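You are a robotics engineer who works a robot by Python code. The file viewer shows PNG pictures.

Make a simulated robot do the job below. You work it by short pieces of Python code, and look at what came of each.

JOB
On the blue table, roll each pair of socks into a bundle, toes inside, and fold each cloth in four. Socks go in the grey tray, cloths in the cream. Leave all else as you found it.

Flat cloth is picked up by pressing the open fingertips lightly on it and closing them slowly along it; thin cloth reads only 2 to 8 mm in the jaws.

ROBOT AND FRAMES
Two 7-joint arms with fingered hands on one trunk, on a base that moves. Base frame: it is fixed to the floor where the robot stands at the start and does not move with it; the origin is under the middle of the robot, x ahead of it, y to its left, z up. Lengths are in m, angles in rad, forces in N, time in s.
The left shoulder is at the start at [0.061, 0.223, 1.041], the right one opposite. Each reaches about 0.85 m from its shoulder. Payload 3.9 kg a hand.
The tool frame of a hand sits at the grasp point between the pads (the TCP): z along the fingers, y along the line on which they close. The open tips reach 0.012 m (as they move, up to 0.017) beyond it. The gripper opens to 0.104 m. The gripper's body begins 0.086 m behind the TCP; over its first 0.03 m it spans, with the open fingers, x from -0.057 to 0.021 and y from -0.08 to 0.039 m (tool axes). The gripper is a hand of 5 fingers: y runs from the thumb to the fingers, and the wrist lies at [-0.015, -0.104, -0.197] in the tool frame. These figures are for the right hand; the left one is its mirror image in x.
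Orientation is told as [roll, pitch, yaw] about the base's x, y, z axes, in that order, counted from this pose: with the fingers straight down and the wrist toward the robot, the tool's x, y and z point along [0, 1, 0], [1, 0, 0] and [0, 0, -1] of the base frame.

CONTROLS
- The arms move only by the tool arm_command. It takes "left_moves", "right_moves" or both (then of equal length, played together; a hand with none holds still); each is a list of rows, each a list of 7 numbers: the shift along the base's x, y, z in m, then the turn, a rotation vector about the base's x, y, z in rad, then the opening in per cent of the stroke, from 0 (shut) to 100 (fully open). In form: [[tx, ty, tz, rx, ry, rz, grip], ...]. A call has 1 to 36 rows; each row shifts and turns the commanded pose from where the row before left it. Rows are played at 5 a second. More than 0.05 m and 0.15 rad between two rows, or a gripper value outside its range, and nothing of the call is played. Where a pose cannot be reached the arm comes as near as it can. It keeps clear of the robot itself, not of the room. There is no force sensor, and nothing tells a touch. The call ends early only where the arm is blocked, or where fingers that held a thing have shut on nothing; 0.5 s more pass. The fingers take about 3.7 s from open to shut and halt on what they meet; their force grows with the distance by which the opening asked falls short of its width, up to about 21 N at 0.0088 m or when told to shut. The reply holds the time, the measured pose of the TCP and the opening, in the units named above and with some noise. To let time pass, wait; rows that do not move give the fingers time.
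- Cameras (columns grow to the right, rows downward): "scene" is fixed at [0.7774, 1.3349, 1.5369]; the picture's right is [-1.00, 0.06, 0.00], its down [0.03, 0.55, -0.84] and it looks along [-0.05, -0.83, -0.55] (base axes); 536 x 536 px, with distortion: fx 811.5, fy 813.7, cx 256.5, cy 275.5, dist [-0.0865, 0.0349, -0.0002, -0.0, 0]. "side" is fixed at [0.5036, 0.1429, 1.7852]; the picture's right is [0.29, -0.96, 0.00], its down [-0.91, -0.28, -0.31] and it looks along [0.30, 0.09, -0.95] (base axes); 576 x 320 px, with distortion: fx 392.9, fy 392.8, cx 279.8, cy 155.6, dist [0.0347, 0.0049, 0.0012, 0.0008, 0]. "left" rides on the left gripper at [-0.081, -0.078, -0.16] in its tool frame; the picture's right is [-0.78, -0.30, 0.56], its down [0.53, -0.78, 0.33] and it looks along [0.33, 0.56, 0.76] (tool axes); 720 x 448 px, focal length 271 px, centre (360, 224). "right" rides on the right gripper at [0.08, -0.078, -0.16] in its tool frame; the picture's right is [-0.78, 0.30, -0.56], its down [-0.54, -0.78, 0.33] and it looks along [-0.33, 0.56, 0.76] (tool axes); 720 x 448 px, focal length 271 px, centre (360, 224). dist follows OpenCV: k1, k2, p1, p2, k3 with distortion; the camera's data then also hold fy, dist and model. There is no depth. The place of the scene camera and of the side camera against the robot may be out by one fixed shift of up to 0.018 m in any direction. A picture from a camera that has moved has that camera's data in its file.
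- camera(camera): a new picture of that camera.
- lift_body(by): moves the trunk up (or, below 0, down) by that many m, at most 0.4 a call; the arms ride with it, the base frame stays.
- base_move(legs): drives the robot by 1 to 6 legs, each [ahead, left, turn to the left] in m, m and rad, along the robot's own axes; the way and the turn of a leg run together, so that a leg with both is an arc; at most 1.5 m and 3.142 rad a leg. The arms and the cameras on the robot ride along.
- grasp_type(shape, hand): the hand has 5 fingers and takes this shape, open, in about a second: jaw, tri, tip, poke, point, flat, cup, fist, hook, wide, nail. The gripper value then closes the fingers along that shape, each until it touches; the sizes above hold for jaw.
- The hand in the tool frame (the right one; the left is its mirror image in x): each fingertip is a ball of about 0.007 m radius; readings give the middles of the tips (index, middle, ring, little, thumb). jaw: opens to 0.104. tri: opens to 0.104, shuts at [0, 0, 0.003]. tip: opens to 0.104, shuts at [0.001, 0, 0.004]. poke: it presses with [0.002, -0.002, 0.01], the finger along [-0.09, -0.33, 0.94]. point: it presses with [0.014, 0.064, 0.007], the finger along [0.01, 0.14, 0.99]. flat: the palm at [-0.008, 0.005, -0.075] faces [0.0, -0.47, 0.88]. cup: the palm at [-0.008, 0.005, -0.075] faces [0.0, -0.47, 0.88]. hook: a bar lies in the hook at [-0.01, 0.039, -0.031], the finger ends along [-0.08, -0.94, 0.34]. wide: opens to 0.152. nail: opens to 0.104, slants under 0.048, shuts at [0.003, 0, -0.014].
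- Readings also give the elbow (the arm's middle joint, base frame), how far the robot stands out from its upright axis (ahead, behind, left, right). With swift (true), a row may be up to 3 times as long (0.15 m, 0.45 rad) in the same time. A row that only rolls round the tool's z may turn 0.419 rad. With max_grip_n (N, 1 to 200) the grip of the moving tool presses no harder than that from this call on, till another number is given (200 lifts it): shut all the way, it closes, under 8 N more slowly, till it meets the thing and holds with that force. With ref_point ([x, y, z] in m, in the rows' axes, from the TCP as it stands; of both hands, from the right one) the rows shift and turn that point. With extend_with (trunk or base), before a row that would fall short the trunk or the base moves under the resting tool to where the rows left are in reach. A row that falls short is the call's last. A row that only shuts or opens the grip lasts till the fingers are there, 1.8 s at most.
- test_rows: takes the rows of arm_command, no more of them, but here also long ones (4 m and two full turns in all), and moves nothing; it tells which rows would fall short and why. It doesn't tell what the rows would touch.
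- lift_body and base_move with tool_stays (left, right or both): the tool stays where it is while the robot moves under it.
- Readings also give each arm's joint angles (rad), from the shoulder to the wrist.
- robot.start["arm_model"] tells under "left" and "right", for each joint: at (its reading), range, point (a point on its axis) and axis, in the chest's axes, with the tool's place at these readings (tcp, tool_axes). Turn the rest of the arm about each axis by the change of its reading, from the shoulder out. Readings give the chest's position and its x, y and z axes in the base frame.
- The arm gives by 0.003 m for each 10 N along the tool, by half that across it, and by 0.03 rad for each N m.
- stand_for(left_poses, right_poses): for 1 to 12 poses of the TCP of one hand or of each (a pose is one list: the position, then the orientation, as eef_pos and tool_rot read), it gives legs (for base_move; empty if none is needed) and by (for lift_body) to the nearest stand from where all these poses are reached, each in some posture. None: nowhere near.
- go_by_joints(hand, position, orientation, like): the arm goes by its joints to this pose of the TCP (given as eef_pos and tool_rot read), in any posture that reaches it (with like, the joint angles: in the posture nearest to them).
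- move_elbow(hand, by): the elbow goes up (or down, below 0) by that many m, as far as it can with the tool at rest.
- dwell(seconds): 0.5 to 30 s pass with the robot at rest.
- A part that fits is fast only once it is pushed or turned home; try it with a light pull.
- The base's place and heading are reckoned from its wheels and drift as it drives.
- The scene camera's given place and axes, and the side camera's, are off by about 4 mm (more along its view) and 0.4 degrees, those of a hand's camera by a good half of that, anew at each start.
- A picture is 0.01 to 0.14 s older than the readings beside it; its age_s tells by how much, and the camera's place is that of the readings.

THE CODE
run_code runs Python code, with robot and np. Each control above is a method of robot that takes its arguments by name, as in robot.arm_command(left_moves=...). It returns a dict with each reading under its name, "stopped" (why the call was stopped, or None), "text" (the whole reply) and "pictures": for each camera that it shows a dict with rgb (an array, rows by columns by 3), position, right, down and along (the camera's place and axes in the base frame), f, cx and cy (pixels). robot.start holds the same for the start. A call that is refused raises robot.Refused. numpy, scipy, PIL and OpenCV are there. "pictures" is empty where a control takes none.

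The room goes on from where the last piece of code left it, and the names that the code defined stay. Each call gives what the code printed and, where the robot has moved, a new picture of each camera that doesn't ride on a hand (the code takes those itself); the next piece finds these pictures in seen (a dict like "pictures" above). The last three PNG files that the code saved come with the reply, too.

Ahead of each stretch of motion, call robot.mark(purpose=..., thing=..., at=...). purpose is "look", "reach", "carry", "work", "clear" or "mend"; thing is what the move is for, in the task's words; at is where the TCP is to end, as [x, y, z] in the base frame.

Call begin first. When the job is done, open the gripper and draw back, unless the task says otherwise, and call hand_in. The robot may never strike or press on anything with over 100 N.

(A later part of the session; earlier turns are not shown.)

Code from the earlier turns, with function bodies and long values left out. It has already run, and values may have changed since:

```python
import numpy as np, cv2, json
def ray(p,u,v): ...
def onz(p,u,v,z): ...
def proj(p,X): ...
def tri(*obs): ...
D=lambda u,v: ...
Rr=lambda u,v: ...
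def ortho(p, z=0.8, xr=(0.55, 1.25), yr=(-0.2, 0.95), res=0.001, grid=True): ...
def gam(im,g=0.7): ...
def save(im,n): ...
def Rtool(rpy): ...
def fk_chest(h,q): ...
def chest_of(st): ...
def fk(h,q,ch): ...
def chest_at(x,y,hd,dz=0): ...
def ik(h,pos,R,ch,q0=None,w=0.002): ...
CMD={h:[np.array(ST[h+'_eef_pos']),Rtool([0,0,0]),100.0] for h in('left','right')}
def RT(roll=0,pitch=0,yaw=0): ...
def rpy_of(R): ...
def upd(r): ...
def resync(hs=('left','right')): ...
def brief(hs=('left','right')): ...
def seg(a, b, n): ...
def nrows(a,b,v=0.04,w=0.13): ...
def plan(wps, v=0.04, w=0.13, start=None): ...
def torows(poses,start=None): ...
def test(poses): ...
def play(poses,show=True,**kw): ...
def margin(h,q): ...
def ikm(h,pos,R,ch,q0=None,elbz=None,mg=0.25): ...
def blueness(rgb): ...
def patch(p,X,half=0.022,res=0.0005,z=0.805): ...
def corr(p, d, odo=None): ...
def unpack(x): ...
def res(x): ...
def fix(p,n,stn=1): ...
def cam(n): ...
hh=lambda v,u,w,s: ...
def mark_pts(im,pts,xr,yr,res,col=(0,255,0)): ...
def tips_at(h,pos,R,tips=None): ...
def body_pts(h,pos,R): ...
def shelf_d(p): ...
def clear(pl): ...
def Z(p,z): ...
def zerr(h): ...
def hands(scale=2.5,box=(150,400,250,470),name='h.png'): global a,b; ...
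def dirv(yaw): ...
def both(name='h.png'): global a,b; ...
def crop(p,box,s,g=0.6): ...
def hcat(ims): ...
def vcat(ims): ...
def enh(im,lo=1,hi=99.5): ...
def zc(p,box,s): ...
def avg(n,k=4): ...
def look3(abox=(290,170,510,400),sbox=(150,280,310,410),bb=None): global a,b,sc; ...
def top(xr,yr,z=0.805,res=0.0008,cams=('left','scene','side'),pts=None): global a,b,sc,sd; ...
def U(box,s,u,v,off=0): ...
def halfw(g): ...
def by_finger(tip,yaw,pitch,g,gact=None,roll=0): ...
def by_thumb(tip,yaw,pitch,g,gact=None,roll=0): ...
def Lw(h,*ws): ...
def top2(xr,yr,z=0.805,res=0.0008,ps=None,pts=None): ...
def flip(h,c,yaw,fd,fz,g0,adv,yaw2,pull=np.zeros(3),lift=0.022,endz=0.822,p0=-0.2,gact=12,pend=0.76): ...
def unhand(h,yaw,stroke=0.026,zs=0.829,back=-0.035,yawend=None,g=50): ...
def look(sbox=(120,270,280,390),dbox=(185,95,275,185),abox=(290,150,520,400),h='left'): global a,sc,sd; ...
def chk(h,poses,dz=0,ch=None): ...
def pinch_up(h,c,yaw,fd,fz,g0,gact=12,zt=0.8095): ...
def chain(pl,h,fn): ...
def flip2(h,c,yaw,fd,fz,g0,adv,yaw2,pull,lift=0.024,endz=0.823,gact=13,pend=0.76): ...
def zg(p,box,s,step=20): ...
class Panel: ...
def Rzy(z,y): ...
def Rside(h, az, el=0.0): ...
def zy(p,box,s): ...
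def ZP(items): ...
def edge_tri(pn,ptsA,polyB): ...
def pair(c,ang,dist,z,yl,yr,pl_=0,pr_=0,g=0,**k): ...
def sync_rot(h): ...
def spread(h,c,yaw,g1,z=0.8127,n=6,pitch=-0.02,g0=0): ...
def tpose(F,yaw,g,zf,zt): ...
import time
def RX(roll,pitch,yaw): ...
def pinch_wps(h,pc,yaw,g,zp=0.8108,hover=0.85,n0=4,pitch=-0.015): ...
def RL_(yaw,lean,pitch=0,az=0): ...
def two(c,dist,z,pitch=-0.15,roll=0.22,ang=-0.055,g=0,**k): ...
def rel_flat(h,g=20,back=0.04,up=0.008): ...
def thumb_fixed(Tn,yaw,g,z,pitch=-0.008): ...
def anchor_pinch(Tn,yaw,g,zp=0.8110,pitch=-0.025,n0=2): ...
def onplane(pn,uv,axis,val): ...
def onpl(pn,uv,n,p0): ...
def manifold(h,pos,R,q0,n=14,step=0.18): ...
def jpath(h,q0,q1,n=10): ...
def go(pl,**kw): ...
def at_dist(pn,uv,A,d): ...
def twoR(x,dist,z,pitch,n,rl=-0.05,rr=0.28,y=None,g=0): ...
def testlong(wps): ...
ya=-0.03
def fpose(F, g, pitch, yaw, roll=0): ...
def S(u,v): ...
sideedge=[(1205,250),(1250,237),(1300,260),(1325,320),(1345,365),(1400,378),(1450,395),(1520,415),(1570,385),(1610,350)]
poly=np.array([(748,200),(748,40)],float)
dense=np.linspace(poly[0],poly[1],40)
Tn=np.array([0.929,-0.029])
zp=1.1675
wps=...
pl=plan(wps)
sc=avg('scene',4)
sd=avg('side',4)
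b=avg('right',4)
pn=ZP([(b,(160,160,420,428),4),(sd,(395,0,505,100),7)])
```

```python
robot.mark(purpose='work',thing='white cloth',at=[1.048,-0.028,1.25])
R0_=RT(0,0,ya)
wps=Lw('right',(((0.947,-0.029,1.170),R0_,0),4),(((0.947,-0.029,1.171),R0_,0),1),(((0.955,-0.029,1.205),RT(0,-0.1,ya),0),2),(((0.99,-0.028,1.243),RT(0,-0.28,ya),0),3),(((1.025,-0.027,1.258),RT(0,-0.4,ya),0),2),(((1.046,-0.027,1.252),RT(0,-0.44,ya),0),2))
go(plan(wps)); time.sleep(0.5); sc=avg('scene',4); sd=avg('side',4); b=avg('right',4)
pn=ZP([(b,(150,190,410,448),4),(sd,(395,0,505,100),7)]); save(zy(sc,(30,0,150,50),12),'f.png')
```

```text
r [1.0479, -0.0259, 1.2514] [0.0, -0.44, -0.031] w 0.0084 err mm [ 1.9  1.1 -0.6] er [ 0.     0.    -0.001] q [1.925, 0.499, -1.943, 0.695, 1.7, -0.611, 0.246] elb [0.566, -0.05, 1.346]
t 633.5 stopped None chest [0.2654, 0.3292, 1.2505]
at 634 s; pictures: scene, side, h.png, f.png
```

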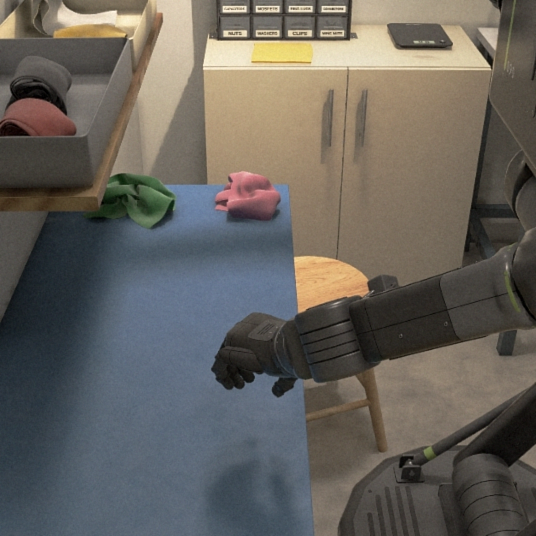

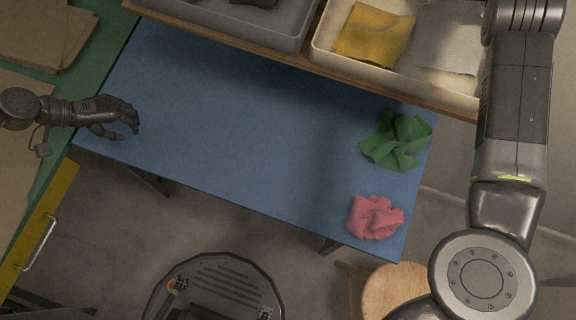

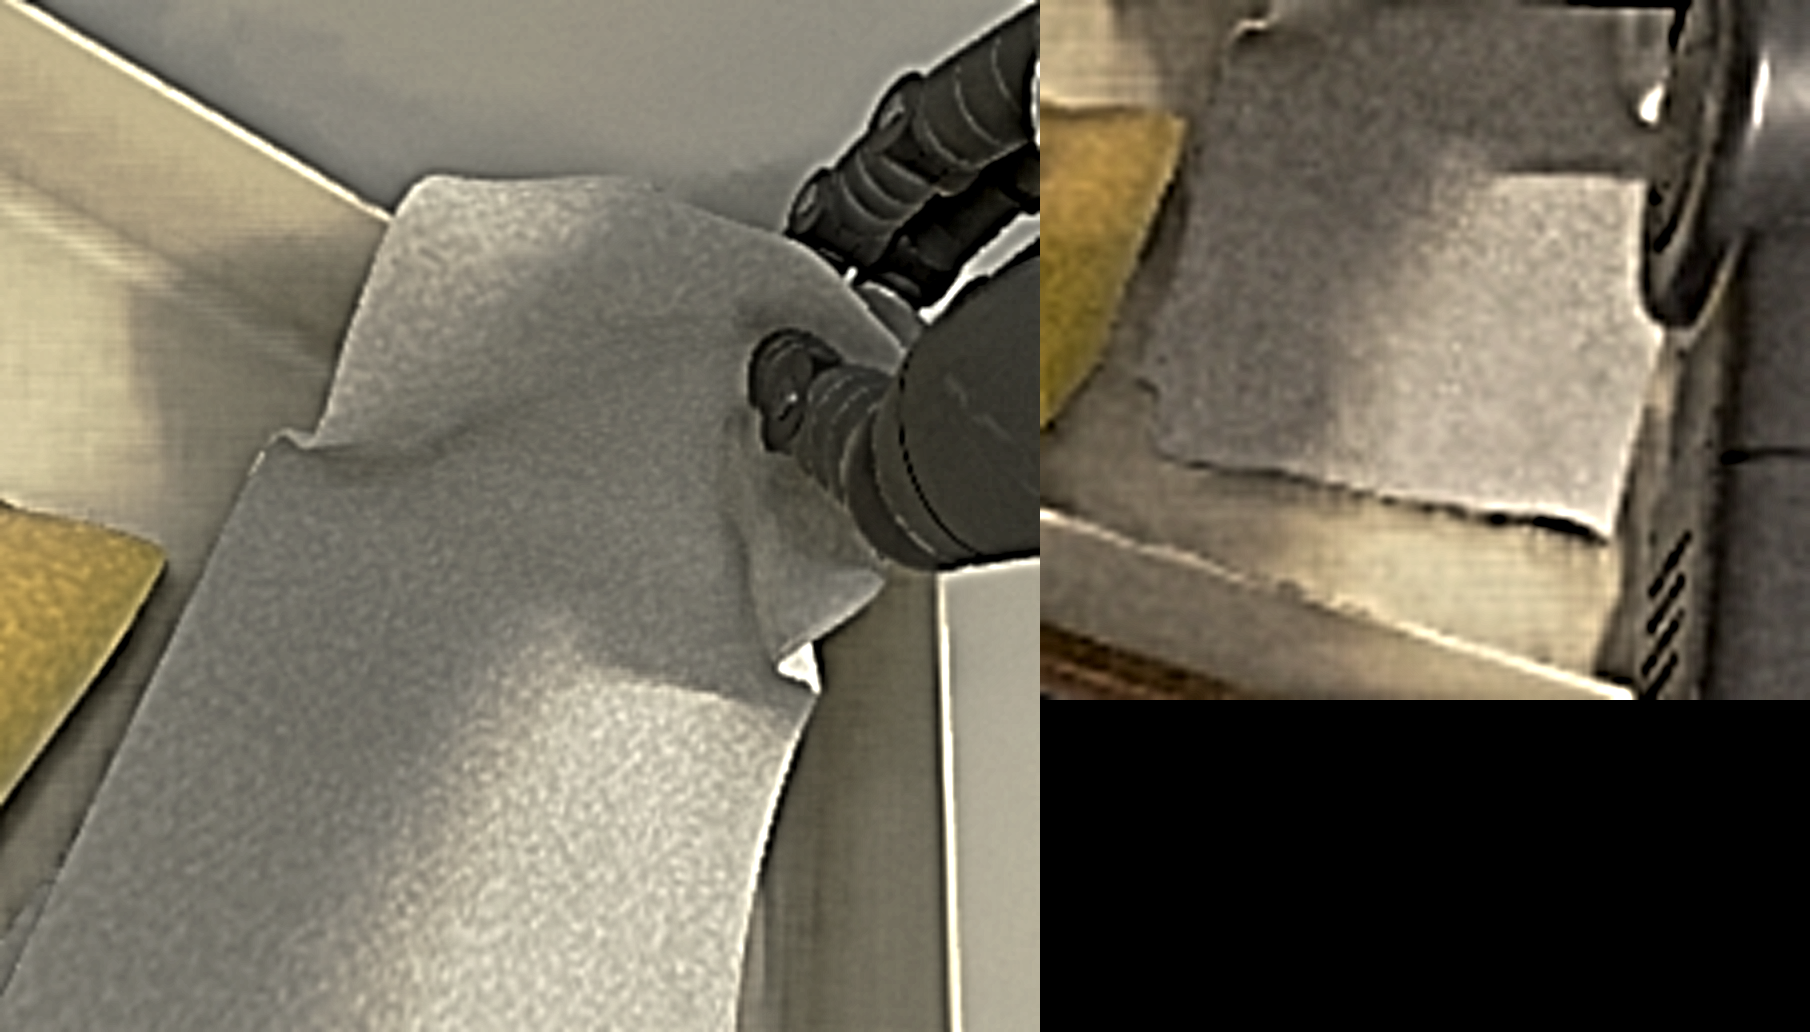

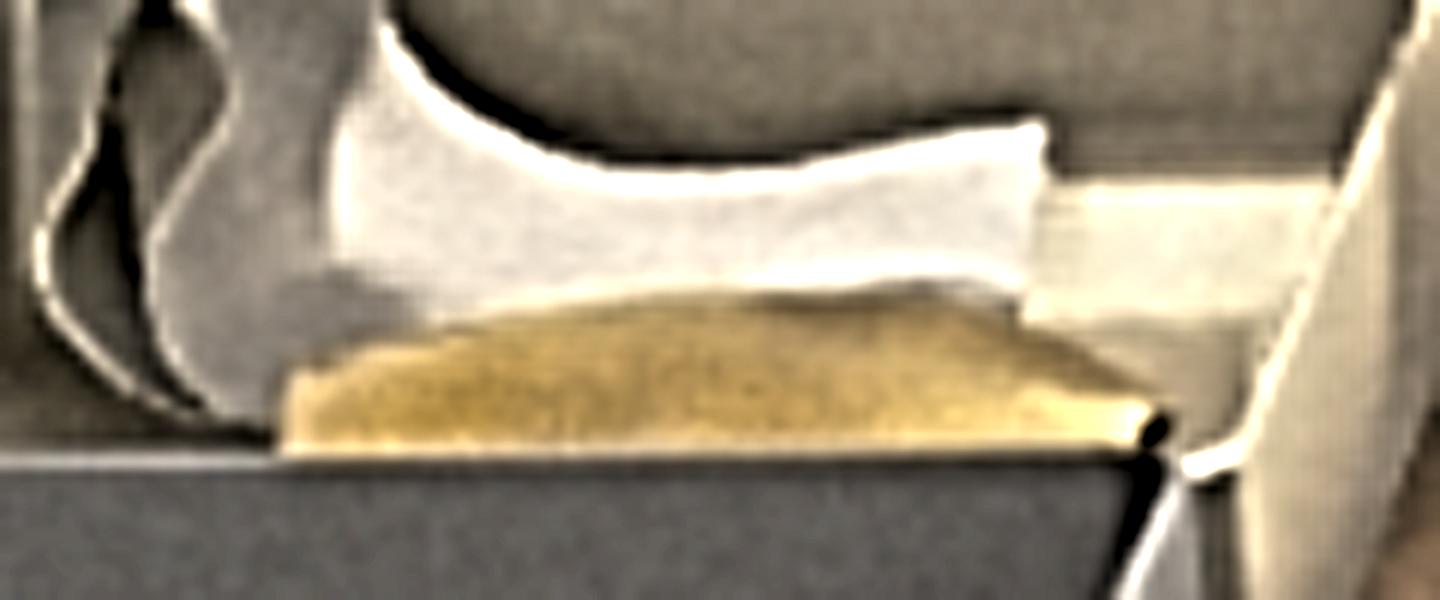

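```python
print(pn.z((1160,455),1.151),pn.z((1607,540),1.155),pn.z((1400,497),1.152))
robot.mark(purpose='work',thing='white cloth',at=[0.955,-0.028,1.18])
wps=Lw('right',(((1.02,-0.027,1.247),RT(0,-0.42,ya),0),2),(((0.985,-0.027,1.232),RT(0,-0.42,ya),0),2),(((0.963,-0.027,1.203),RT(0,-0.44,ya),0),2),(((0.955,-0.027,1.18),RT(0,-0.46,ya),0),2))
go(plan(wps)); time.sleep(0.5); sc=avg('scene',4); sd=avg('side',4); b=avg('right',4)
pn=ZP([(b,(150,170,410,428),4),(sd,(395,0,505,100),7)]); save(zy(sc,(30,0,150,50),12),'f.png')
```

```text
[0.9281 0.0267 1.151 ] [ 0.9333 -0.0834  1.155 ] [ 0.9328 -0.0333  1.152 ]
r [0.9559, -0.0265, 1.1801] [0.004, -0.459, -0.033] w 0.0076 err mm [0.9 0.5 0.1] er [ 0.004  0.001 -0.001] q [2.042, 0.85, -2.117, 1.419, 1.052, -0.543, 0.986] elb [0.49, -0.141, 1.344]
t 636.2 stopped None chest [0.2645, 0.3285, 1.2493]
at 636 s; pictures: scene, side, h.png, f.png
```

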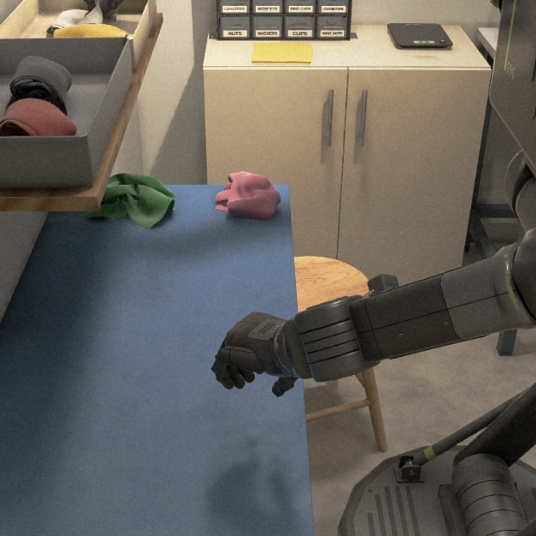

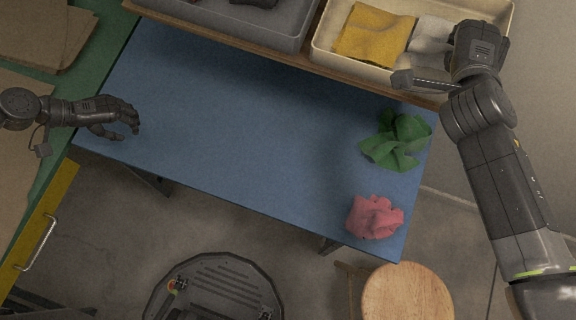

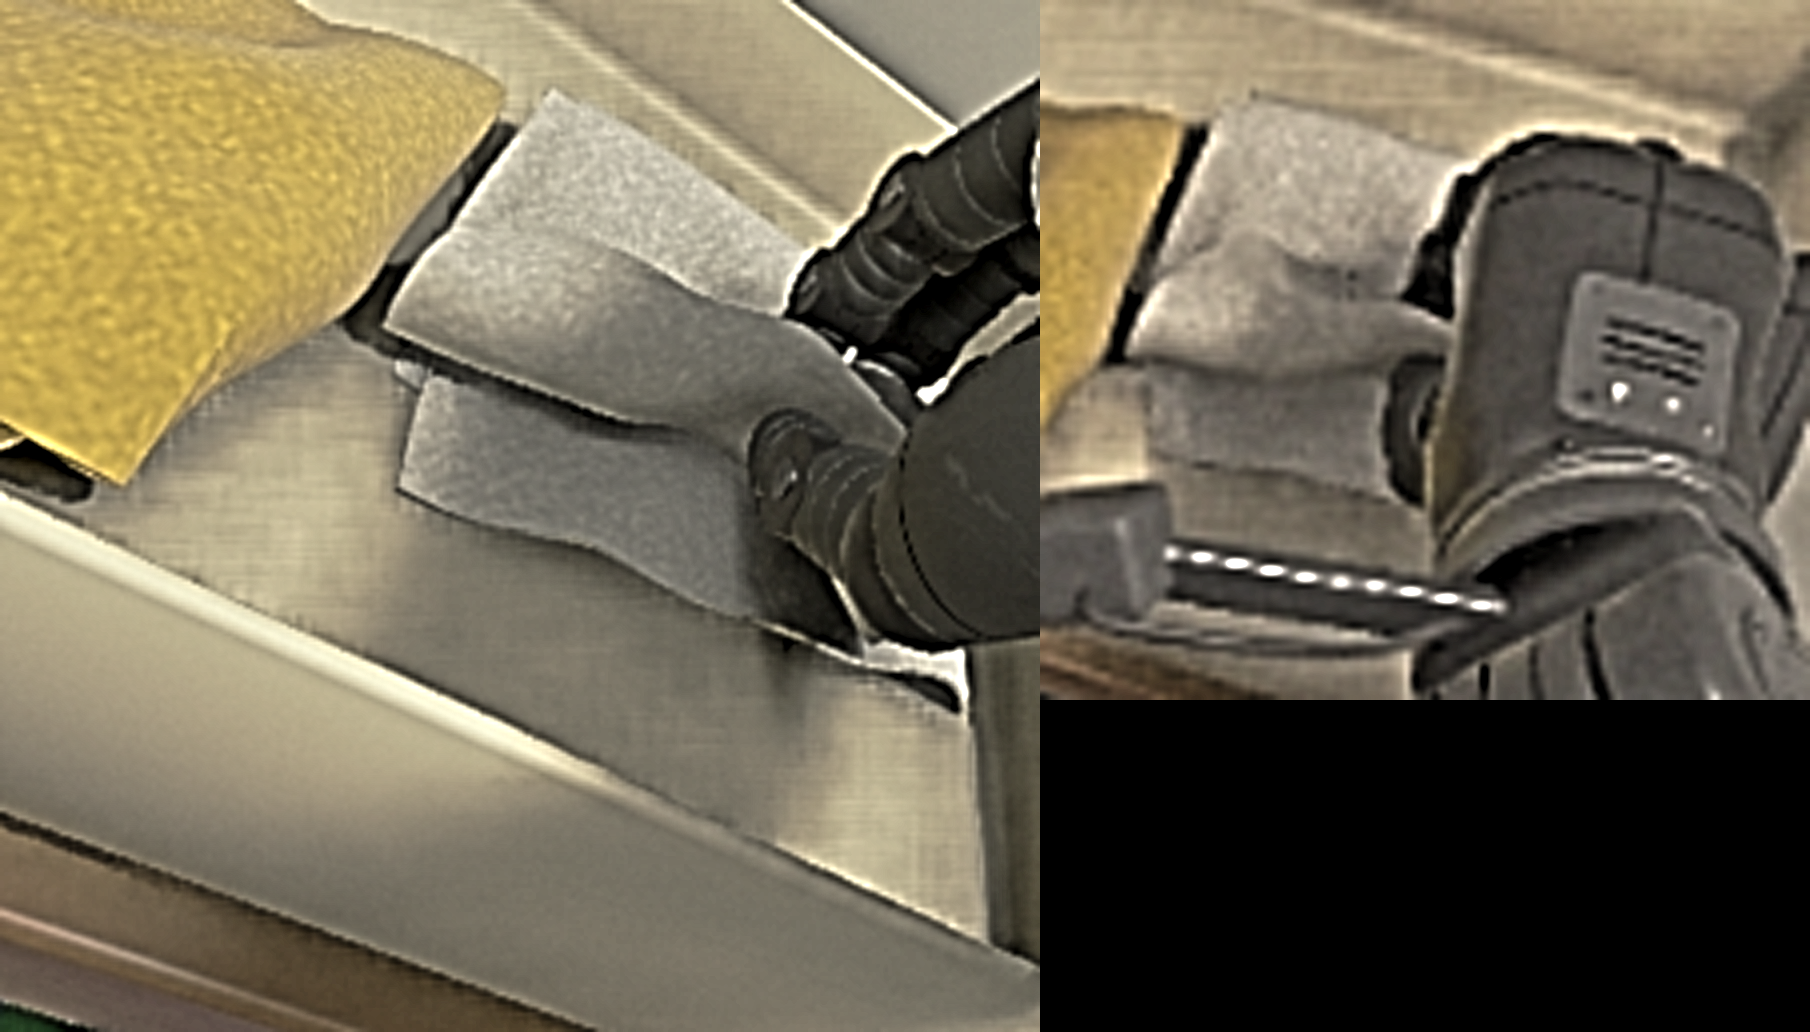

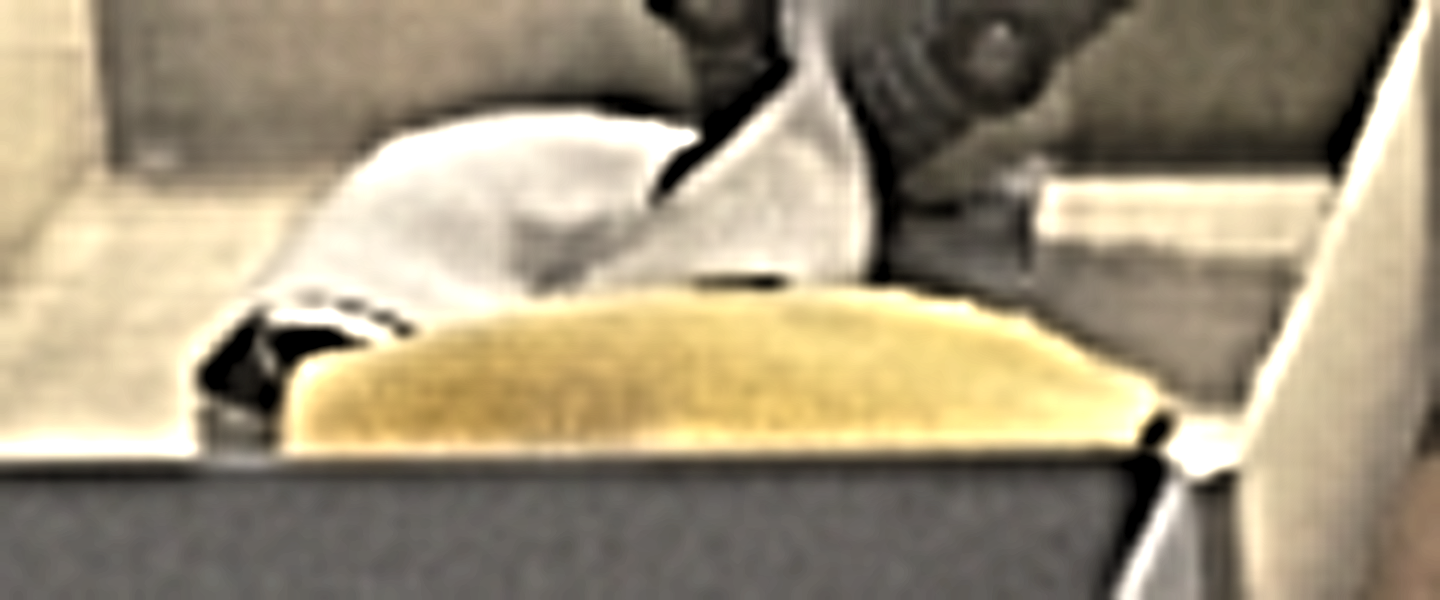

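```python
robot.mark(purpose='work',thing='white cloth',at=[0.915,0.02,1.176])
wps=Lw('right',(fpose((0.966,-0.027,1.174),10,-0.35,ya),3),(fpose((0.964,-0.025,1.170),22,-0.15,ya),3),(fpose((0.962,0.0,1.168),22,-0.03,ya),3),(fpose((0.951,0.018,1.168),22,0.08,ya),2),(fpose((0.927,0.023,1.170),15,0.25,ya),3),(fpose((0.922,0.023,1.185),15,0.25,ya),1),(fpose((0.925,0.015,1.225),18,0.1,ya),2))
pl=plan(wps)
for p_,R_,g_ in pl['right']: print((p_+R_@np.array([0,-halfw(g_),0.003])).round(3),end=' ')
go(pl); time.sleep(0.5); sc=avg('scene',4); sd=avg('side',4); b=avg('right',4)
pn=ZP([(b,(200,170,460,428),4),(sd,(395,0,505,100),7)]); save(zy(sc,(30,0,150,50),12),'f.png')
```

```text
[ 0.947 -0.027  1.171] [ 0.945 -0.026  1.169] [ 0.942 -0.026  1.166] [ 0.937 -0.025  1.166] [ 0.932 -0.025  1.165] [ 0.927 -0.024  1.165] [ 0.926 -0.016  1.166] [ 0.925 -0.007  1.167] [0.924 0.001 1.168] [0.919 0.01  1.17 ] [0.914 0.019 1.172] [0.908 0.021 1.174] [0.903 0.022 1.176] [0.898 0.024 1.179] [0.893 0.024 1.194] [0.892 0.02  1.211] [0.892 0.016 1.229] r [0.909, 0.0161, 1.2306] [0.0, 0.1, -0.031] w 0.0197 err mm [ 0.3  0.6 -0.1] er [-0.    -0.    -0.001] q [2.131, 0.569, -2.053, 1.004, 1.857, -1.175, 0.361] elb [0.532, -0.069, 1.393]
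t 640.2 stopped None chest [0.2641, 0.3289, 1.2495]
at 640 s; pictures: scene, side, h.png, f.png
```

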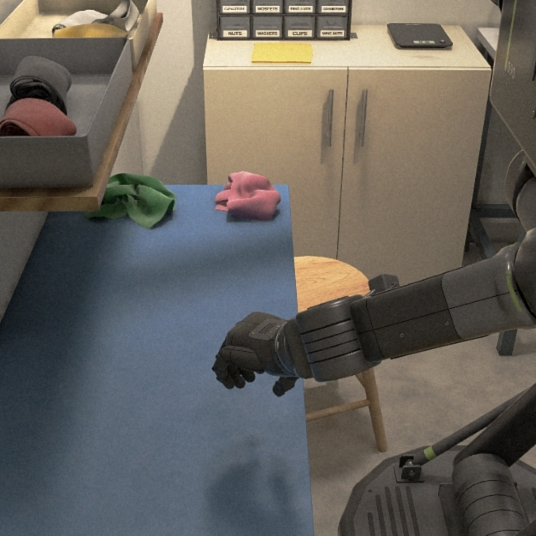

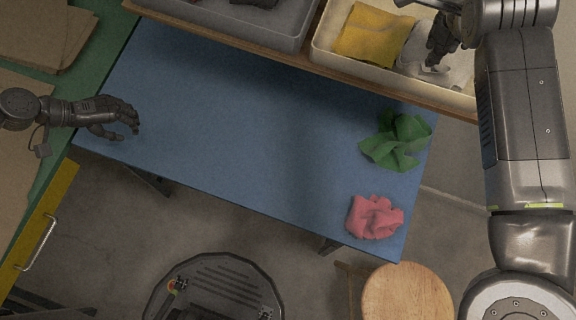

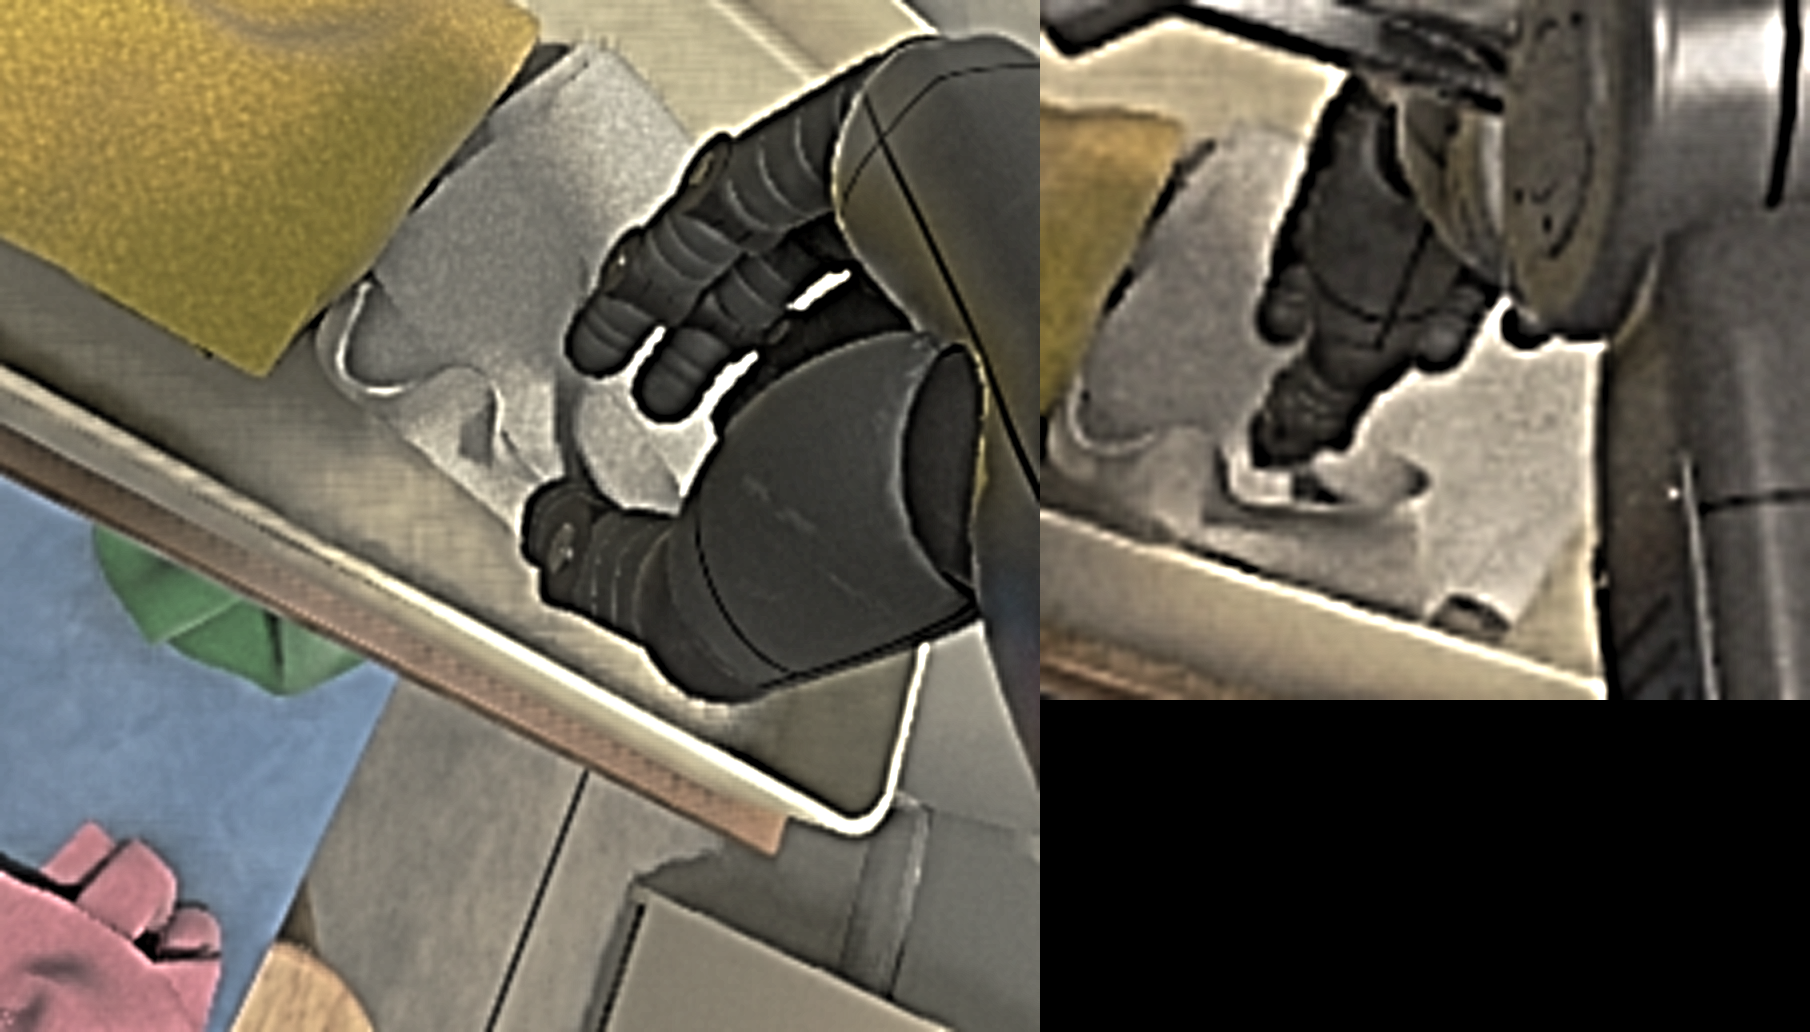

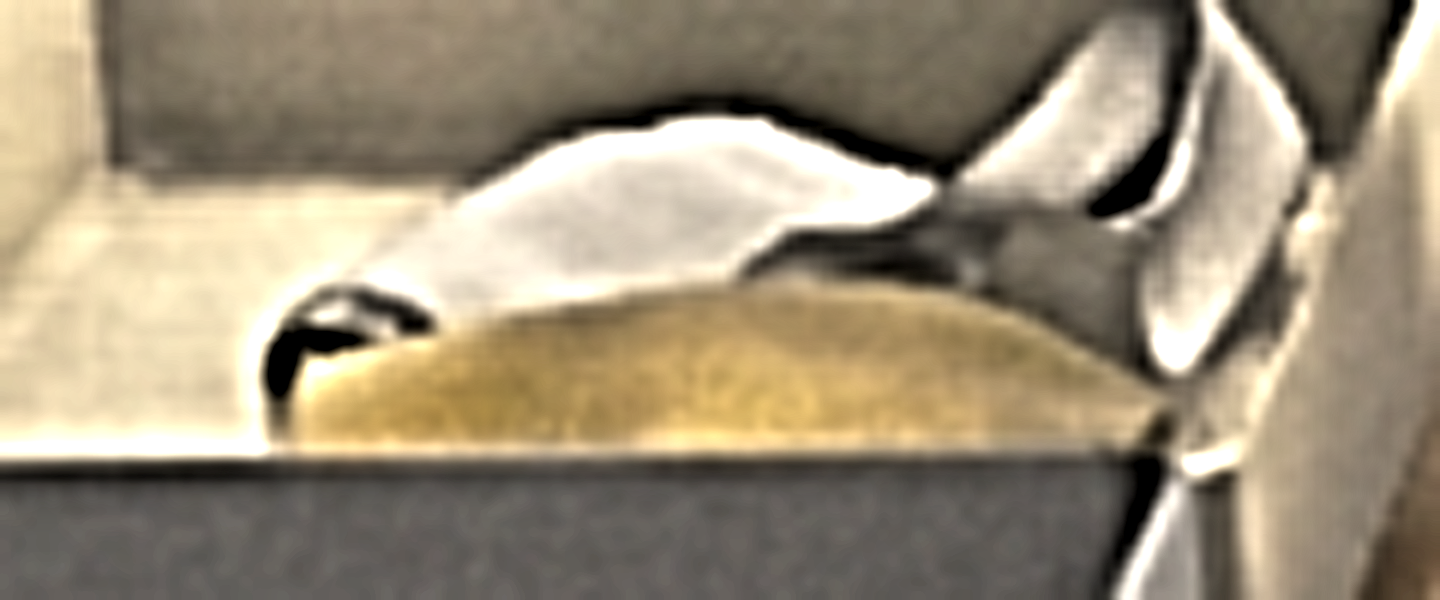

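```python
robot.mark(purpose='look',thing='white cloth',at=[0.97,-0.07,1.27])
go(plan(Lw('right',(((0.97,-0.075,1.27),RT(0,-0.15,ya),25),4)))); time.sleep(0.3); sc=avg('scene',6); sd=avg('side',6); b=avg('right',5)
pn=ZP([(b,(130,220,370,440),4),(sd,(385,0,505,105),7)]); save(zy(sc,(40,0,160,50),12),'f.png')
```

```text
r [0.9707, -0.0748, 1.2691] [0.002, -0.154, -0.028] w 0.027 err mm [ 0.7  0.2 -0.9] er [ 0.002 -0.004  0.002] q [2.033, 0.578, -1.918, 0.665, 1.845, -1.016, 0.045] elb [0.543, -0.072, 1.37]
t 641.5 stopped None chest [0.2647, 0.3287, 1.2495]
at 642 s; pictures: scene, side, h.png, f.png
```

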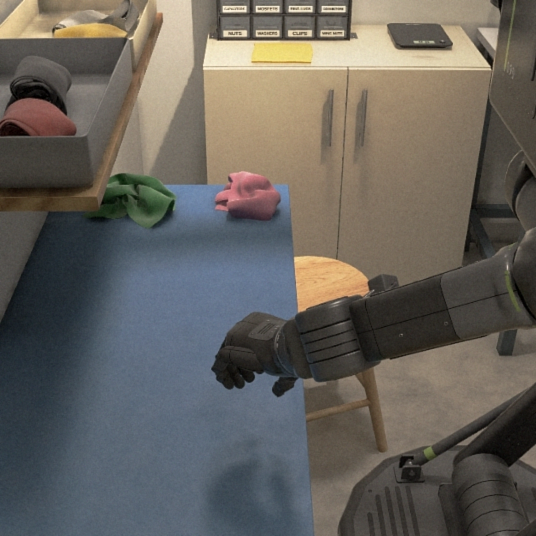

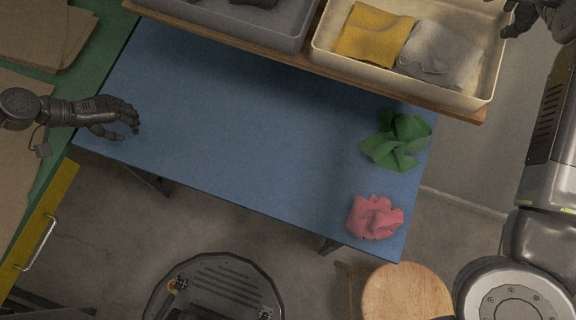

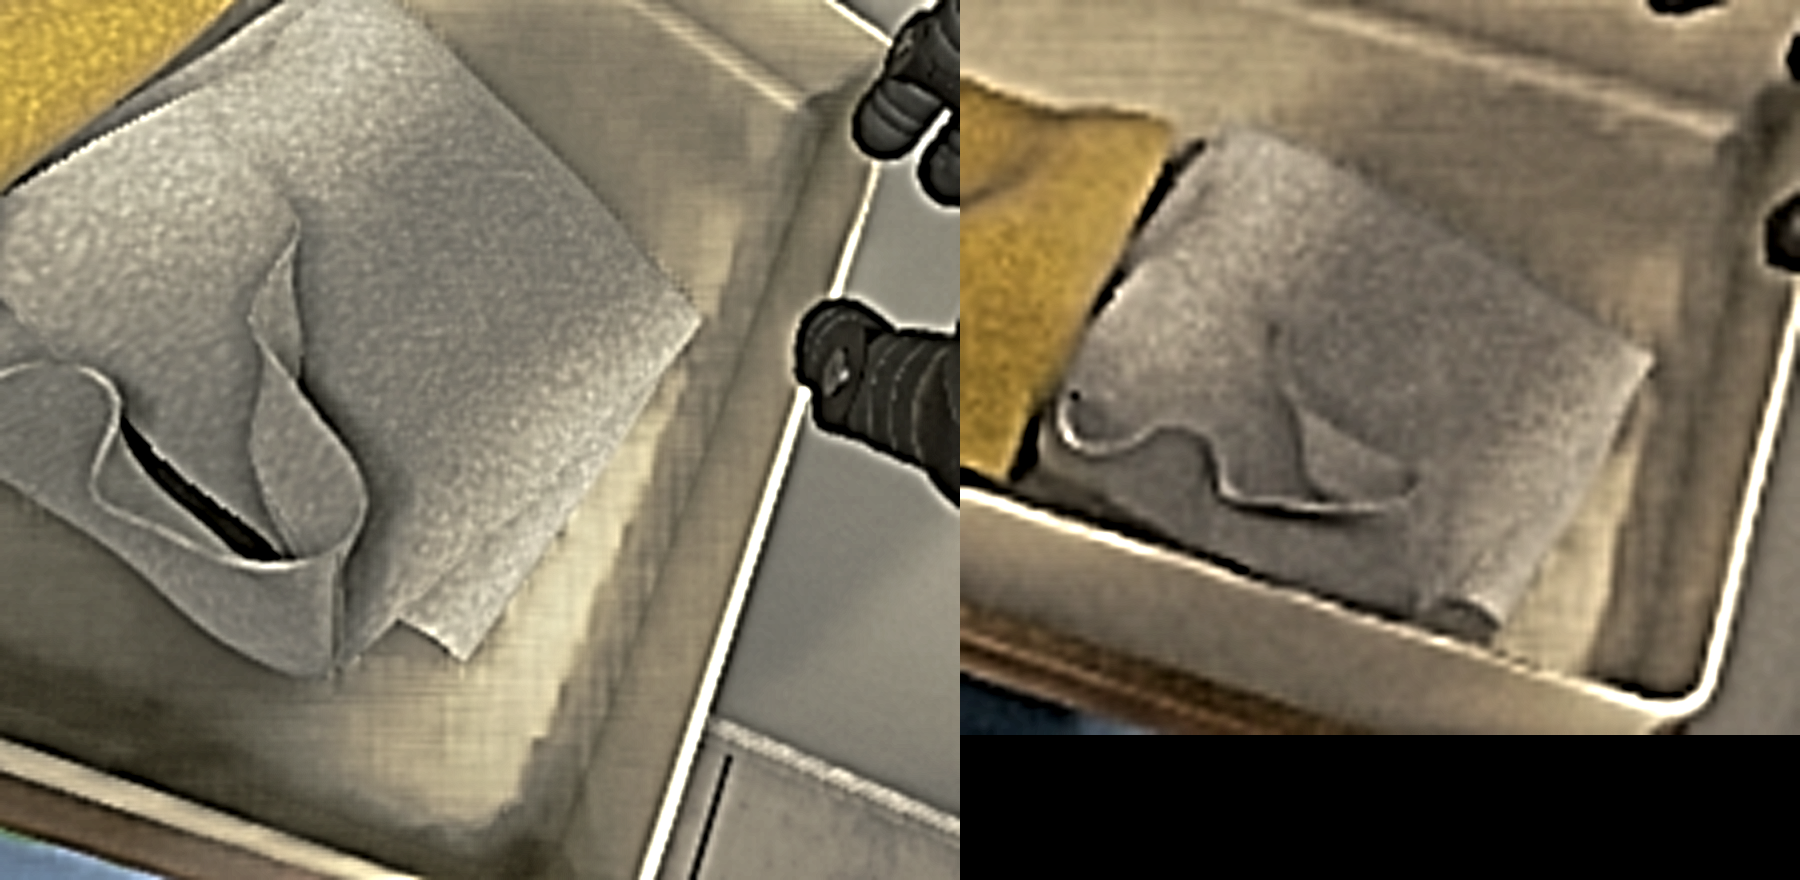

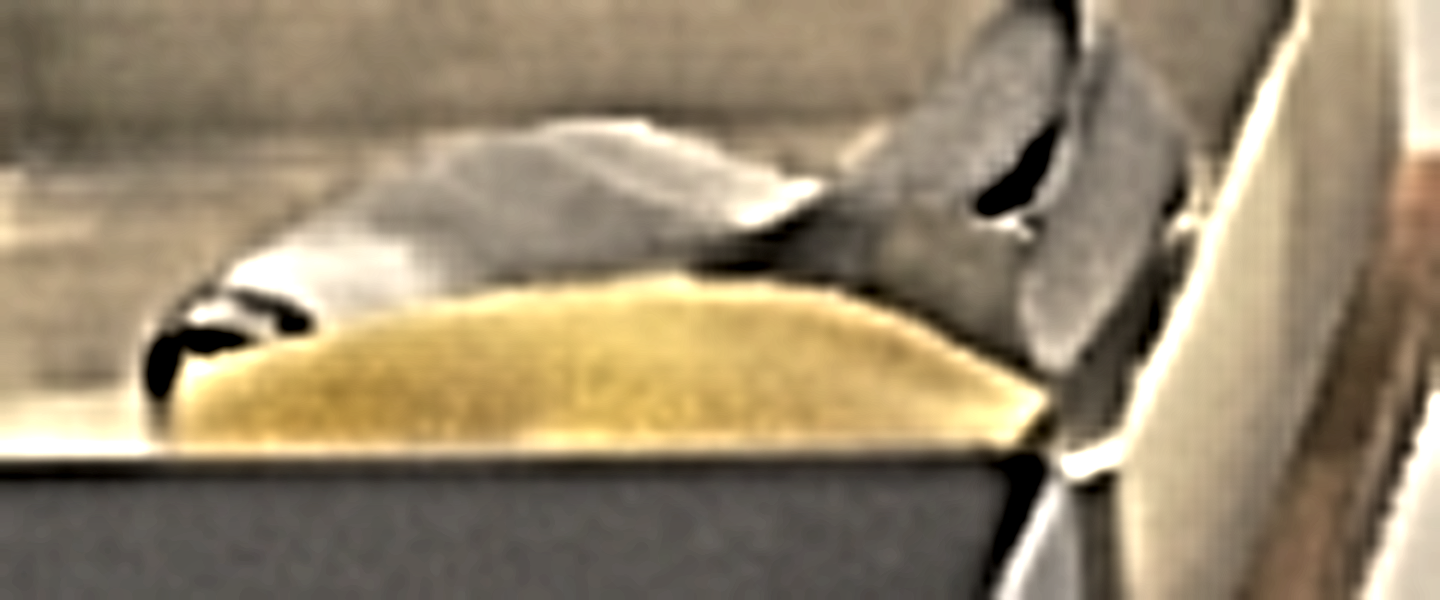

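```python
def S(u,v): return (sc,*U((40,0,160,50),12,u,v,0))
top2((0.85,1.08),(-0.11,0.09),z=1.157,res=0.0003,ps=(sd,b))
print('fold R',pn.tri((700,318),(1652,358)),'tail R',pn.tri((465,660),(1497,630)))
print('wall top pts')
for pb_,ps_ in [((365,505),(1418,470)),((250,567),(1310,508)),((92,490),(1220,492)),((118,400),(1205,450)),((250,318),(1305,425)),((298,222),(1280,330))]:
    print(pn.tri(pb_,ps_))
poly=np.array([(840,165),(930,95),(1000,10),(1060,0),(1100,20),(1075,110),(1030,230),(1020,300),(1050,370)],float); dense=np.vstack([np.linspace(poly[i],poly[i+1],25) for i in range(len(poly)-1)])
for pa in [(365,505),(330,557),(250,567),(92,490),(118,400),(60,368),(300,385),(250,318)]:
    rs=[tri(pn.pt(*pa),S(*q)) for q in dense]; o=np.argsort([r_[1][0] for r_ in rs])[:3]; print(pa,[(dense[i].round(0).tolist(),rs[i][0].tolist()) for i in o])
```

```text
fold R (array([ 0.9978, -0.0924,  1.1442]), [0.0, 0.0]) tail R (array([ 0.9064, -0.067 ,  1.1472]), [0.0004, 0.0004])
wall top pts
(array([ 0.9189, -0.0286,  1.1856]), [0.0003, 0.0003])
(array([ 0.9068, -0.0128,  1.176 ]), [0.0043, 0.0043])
(array([0.9097, 0.0117, 1.1703]), [0.0001, 0.0001])
(array([0.925 , 0.0165, 1.1636]), [0.0003, 0.0003])
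(array([ 0.9438, -0.0007,  1.1625]), [0.007, 0.007])
(array([0.9684, 0.006 , 1.1601]), [0.0023, 0.0023])
(365, 505) [([988.0, 24.0], [0.9187, -0.028, 1.1874]), ([991.0, 21.0], [0.9184, -0.0279, 1.1879]), ([985.0, 28.0], [0.9189, -0.0281, 1.1869])]
(330, 557) [([1058.0, 0.0], [0.9088, -0.0262, 1.1909]), ([1045.0, 190.0], [0.913, -0.0303, 1.1639]), ([1035.0, 335.0], [0.9163, -0.0335, 1.1427])]
(250, 567) [([1085.0, 72.0], [0.9047, -0.0162, 1.1836]), ([1086.0, 69.0], [0.9046, -0.0162, 1.1841]), ([1088.0, 14.0], [0.9036, -0.0154, 1.1917])]
(92, 490) [([1034.0, 332.0], [0.9117, 0.0119, 1.1562]), ([1043.0, 195.0], [0.909, 0.0116, 1.1746]), ([1055.0, 1.0], [0.9053, 0.0112, 1.2003])]
(118, 400) [([953.0, 67.0], [0.9191, 0.0158, 1.1931]), ([950.0, 70.0], [0.9194, 0.0158, 1.1926]), ([956.0, 63.0], [0.9188, 0.0157, 1.1936])]
(60, 368) [([936.0, 88.0], [0.9205, 0.0256, 1.1929]), ([933.0, 91.0], [0.9208, 0.0257, 1.1924]), ([939.0, 84.0], [0.9202, 0.0256, 1.1934])]
(300, 385) [([855.0, 153.0], [0.9361, -0.0086, 1.1753]), ([851.0, 156.0], [0.9364, -0.0087, 1.1749]), ([859.0, 150.0], [0.9358, -0.0086, 1.1758])]
(250, 318) [([840.0, 165.0], [0.9395, 0.0054, 1.1784]), ([844.0, 162.0], [0.9392, 0.0054, 1.1789]), ([848.0, 159.0], [0.9388, 0.0054, 1.1793])]
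at 642 s; pictures: o.png
```

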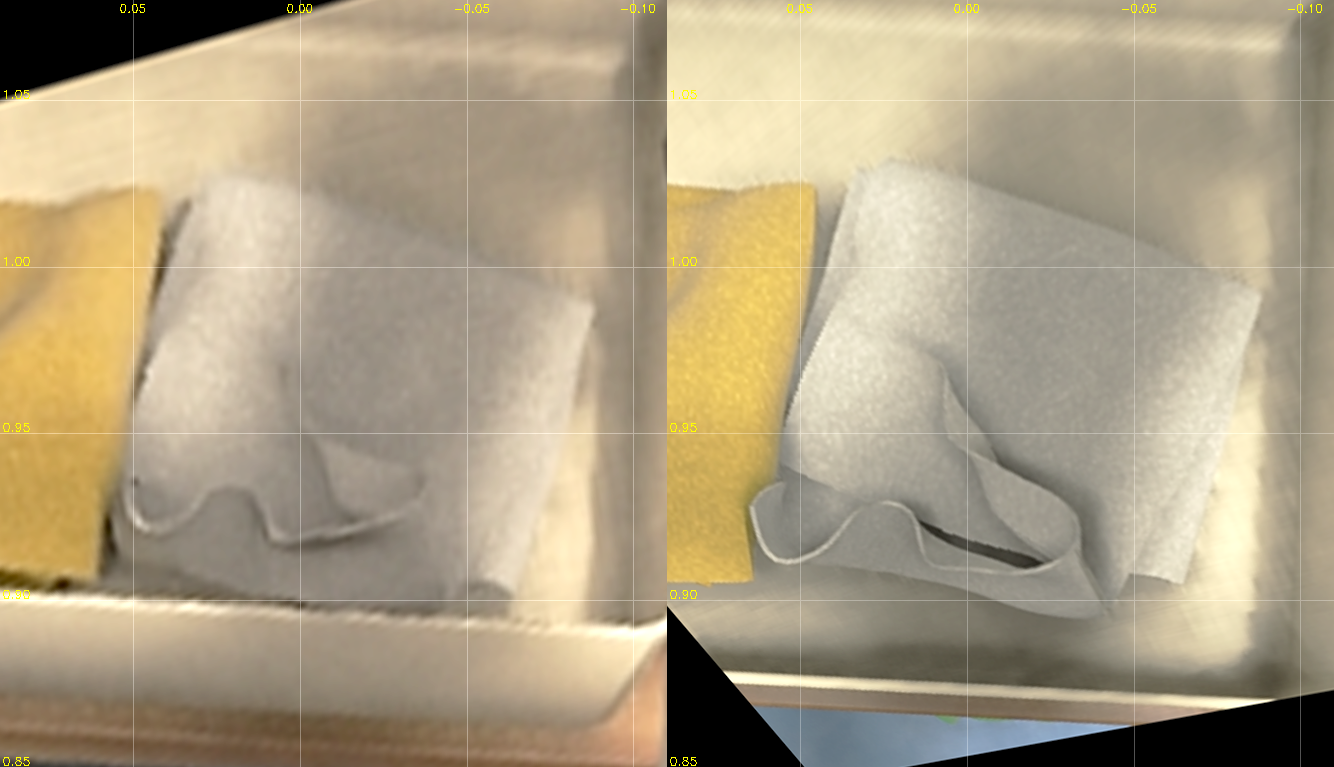

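```python
yw=-0.28; F0=np.array([1.011,-0.028]); Tn=F0-dirv(yw)[:2]*0.028; zp=1.1635
wps=Lw('right',(thumb_fixed(Tn,yw,36,1.205,-0.03),4),(thumb_fixed(Tn,yw,36,1.172,0.0),2),(thumb_fixed(Tn,yw,36,zp,0.02),2),(thumb_fixed(Tn,yw,0,zp,0.0),9),(thumb_fixed(Tn,yw,0,zp,0.0),2))
pl=plan(wps); print(Tn,pl['right'][-1][0])
robot.mark(purpose='mend',thing='white cloth',at=pl['right'][-1][0].tolist())
r=go(pl)
if r is not None:
    b=avg('right',3); sc=avg('scene',3); b1,sc1=b,sc
    p_=CMD['right'][0]
    go(plan(Lw('right',((p_+[-0.005,0.002,0.035],RT(0,-0.1,yw),0),3))))
    b=avg('right',3); sc=avg('scene',3)
    save(np.vstack([hcat([zy(b1,(180,180,420,400),3),zy(sc1,(40,0,160,50),9)]),hcat([zy(b,(180,180,420,400),3),zy(sc,(40,0,160,50),9)])]),'h.png')
```

```text
[ 0.9841 -0.0203] [ 0.9913 -0.0223  1.1635]
NOT PLAYED: right hand would fall short: row 4 (row 4: joint 4 at its end (1 is at the shoulder); short by 0.006 m and 0.017 rad; another posture of the arm reaches the last pose; with extend_with the robot looks for a place from which the rows are in reach)
right fingertips at the last pose, as now bent (base frame): [[1.013, -0.022, 1.159], [1.008, -0.038, 1.159], [1.003, -0.054, 1.162], [1.001, -0.069, 1.175], [0.972, -0.016, 1.16]]
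at 642 s; pictures: scene, side
```

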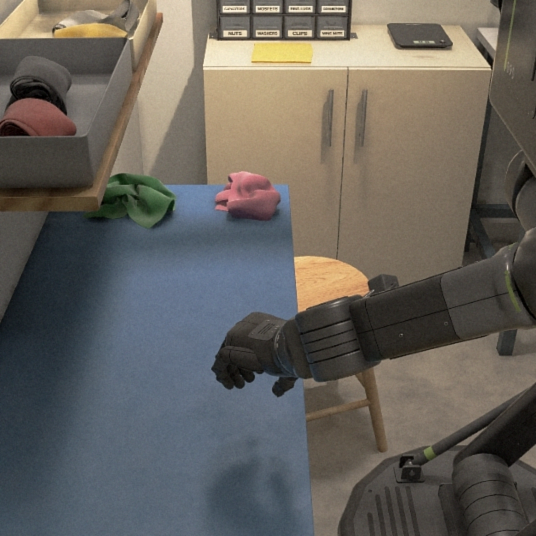

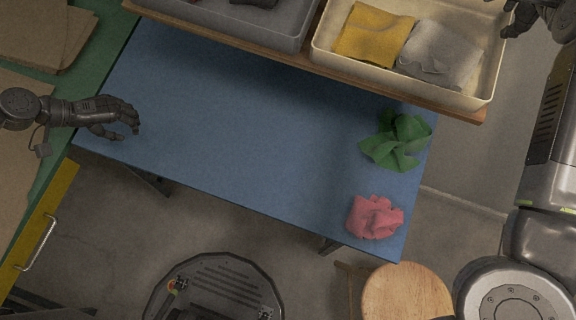

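```python
wps=Lw('right',(thumb_fixed(Tn,yw,34,1.205,-0.17),4),(thumb_fixed(Tn,yw,34,1.174,-0.08),2),(thumb_fixed(Tn,yw,34,zp+0.0005,-0.035),2),(thumb_fixed(Tn,yw,0,zp,-0.03),9),(thumb_fixed(Tn,yw,0,zp,-0.03),2))
pl=plan(wps)
r=go(pl)
if r is not None:
    b=avg('right',3); sc=avg('scene',3); b1,sc1=b,sc
    p_=CMD['right'][0]
    go(plan(Lw('right',((p_+[-0.005,0.002,0.035],RT(0,-0.15,yw),0),3))))
    b=avg('right',3); sc=avg('scene',3)
    save(np.vstack([hcat([zy(b1,(180,180,420,400),3),zy(sc1,(40,0,160,50),9)]),hcat([zy(b,(180,180,420,400),3),zy(sc,(40,0,160,50),9)])]),'h.png')
```

```text
r [0.9924, -0.0207, 1.165] [0.002, -0.035, -0.283] w 0.0143 err mm [1.1 1.6 1.5] er [ 0.001 -0.005 -0.003] q [1.922, 0.421, -2.105, 0.684, 1.754, -0.969, 0.511] elb [0.578, -0.028, 1.346]
t 645.5 stopped None chest [0.2645, 0.3294, 1.251]
r [0.9864, -0.019, 1.1974] [0.002, -0.147, -0.283] w 0.0113 err mm [ 0.1  1.3 -1.1] er [ 0.003  0.002 -0.003] q [2.028, 0.503, -2.149, 0.906, 1.62, -0.894, 0.691] elb [0.555, -0.052, 1.371]
t 646.6 stopped None chest [0.2646, 0.3291, 1.251]
at 647 s; pictures: scene, side, h.png
```

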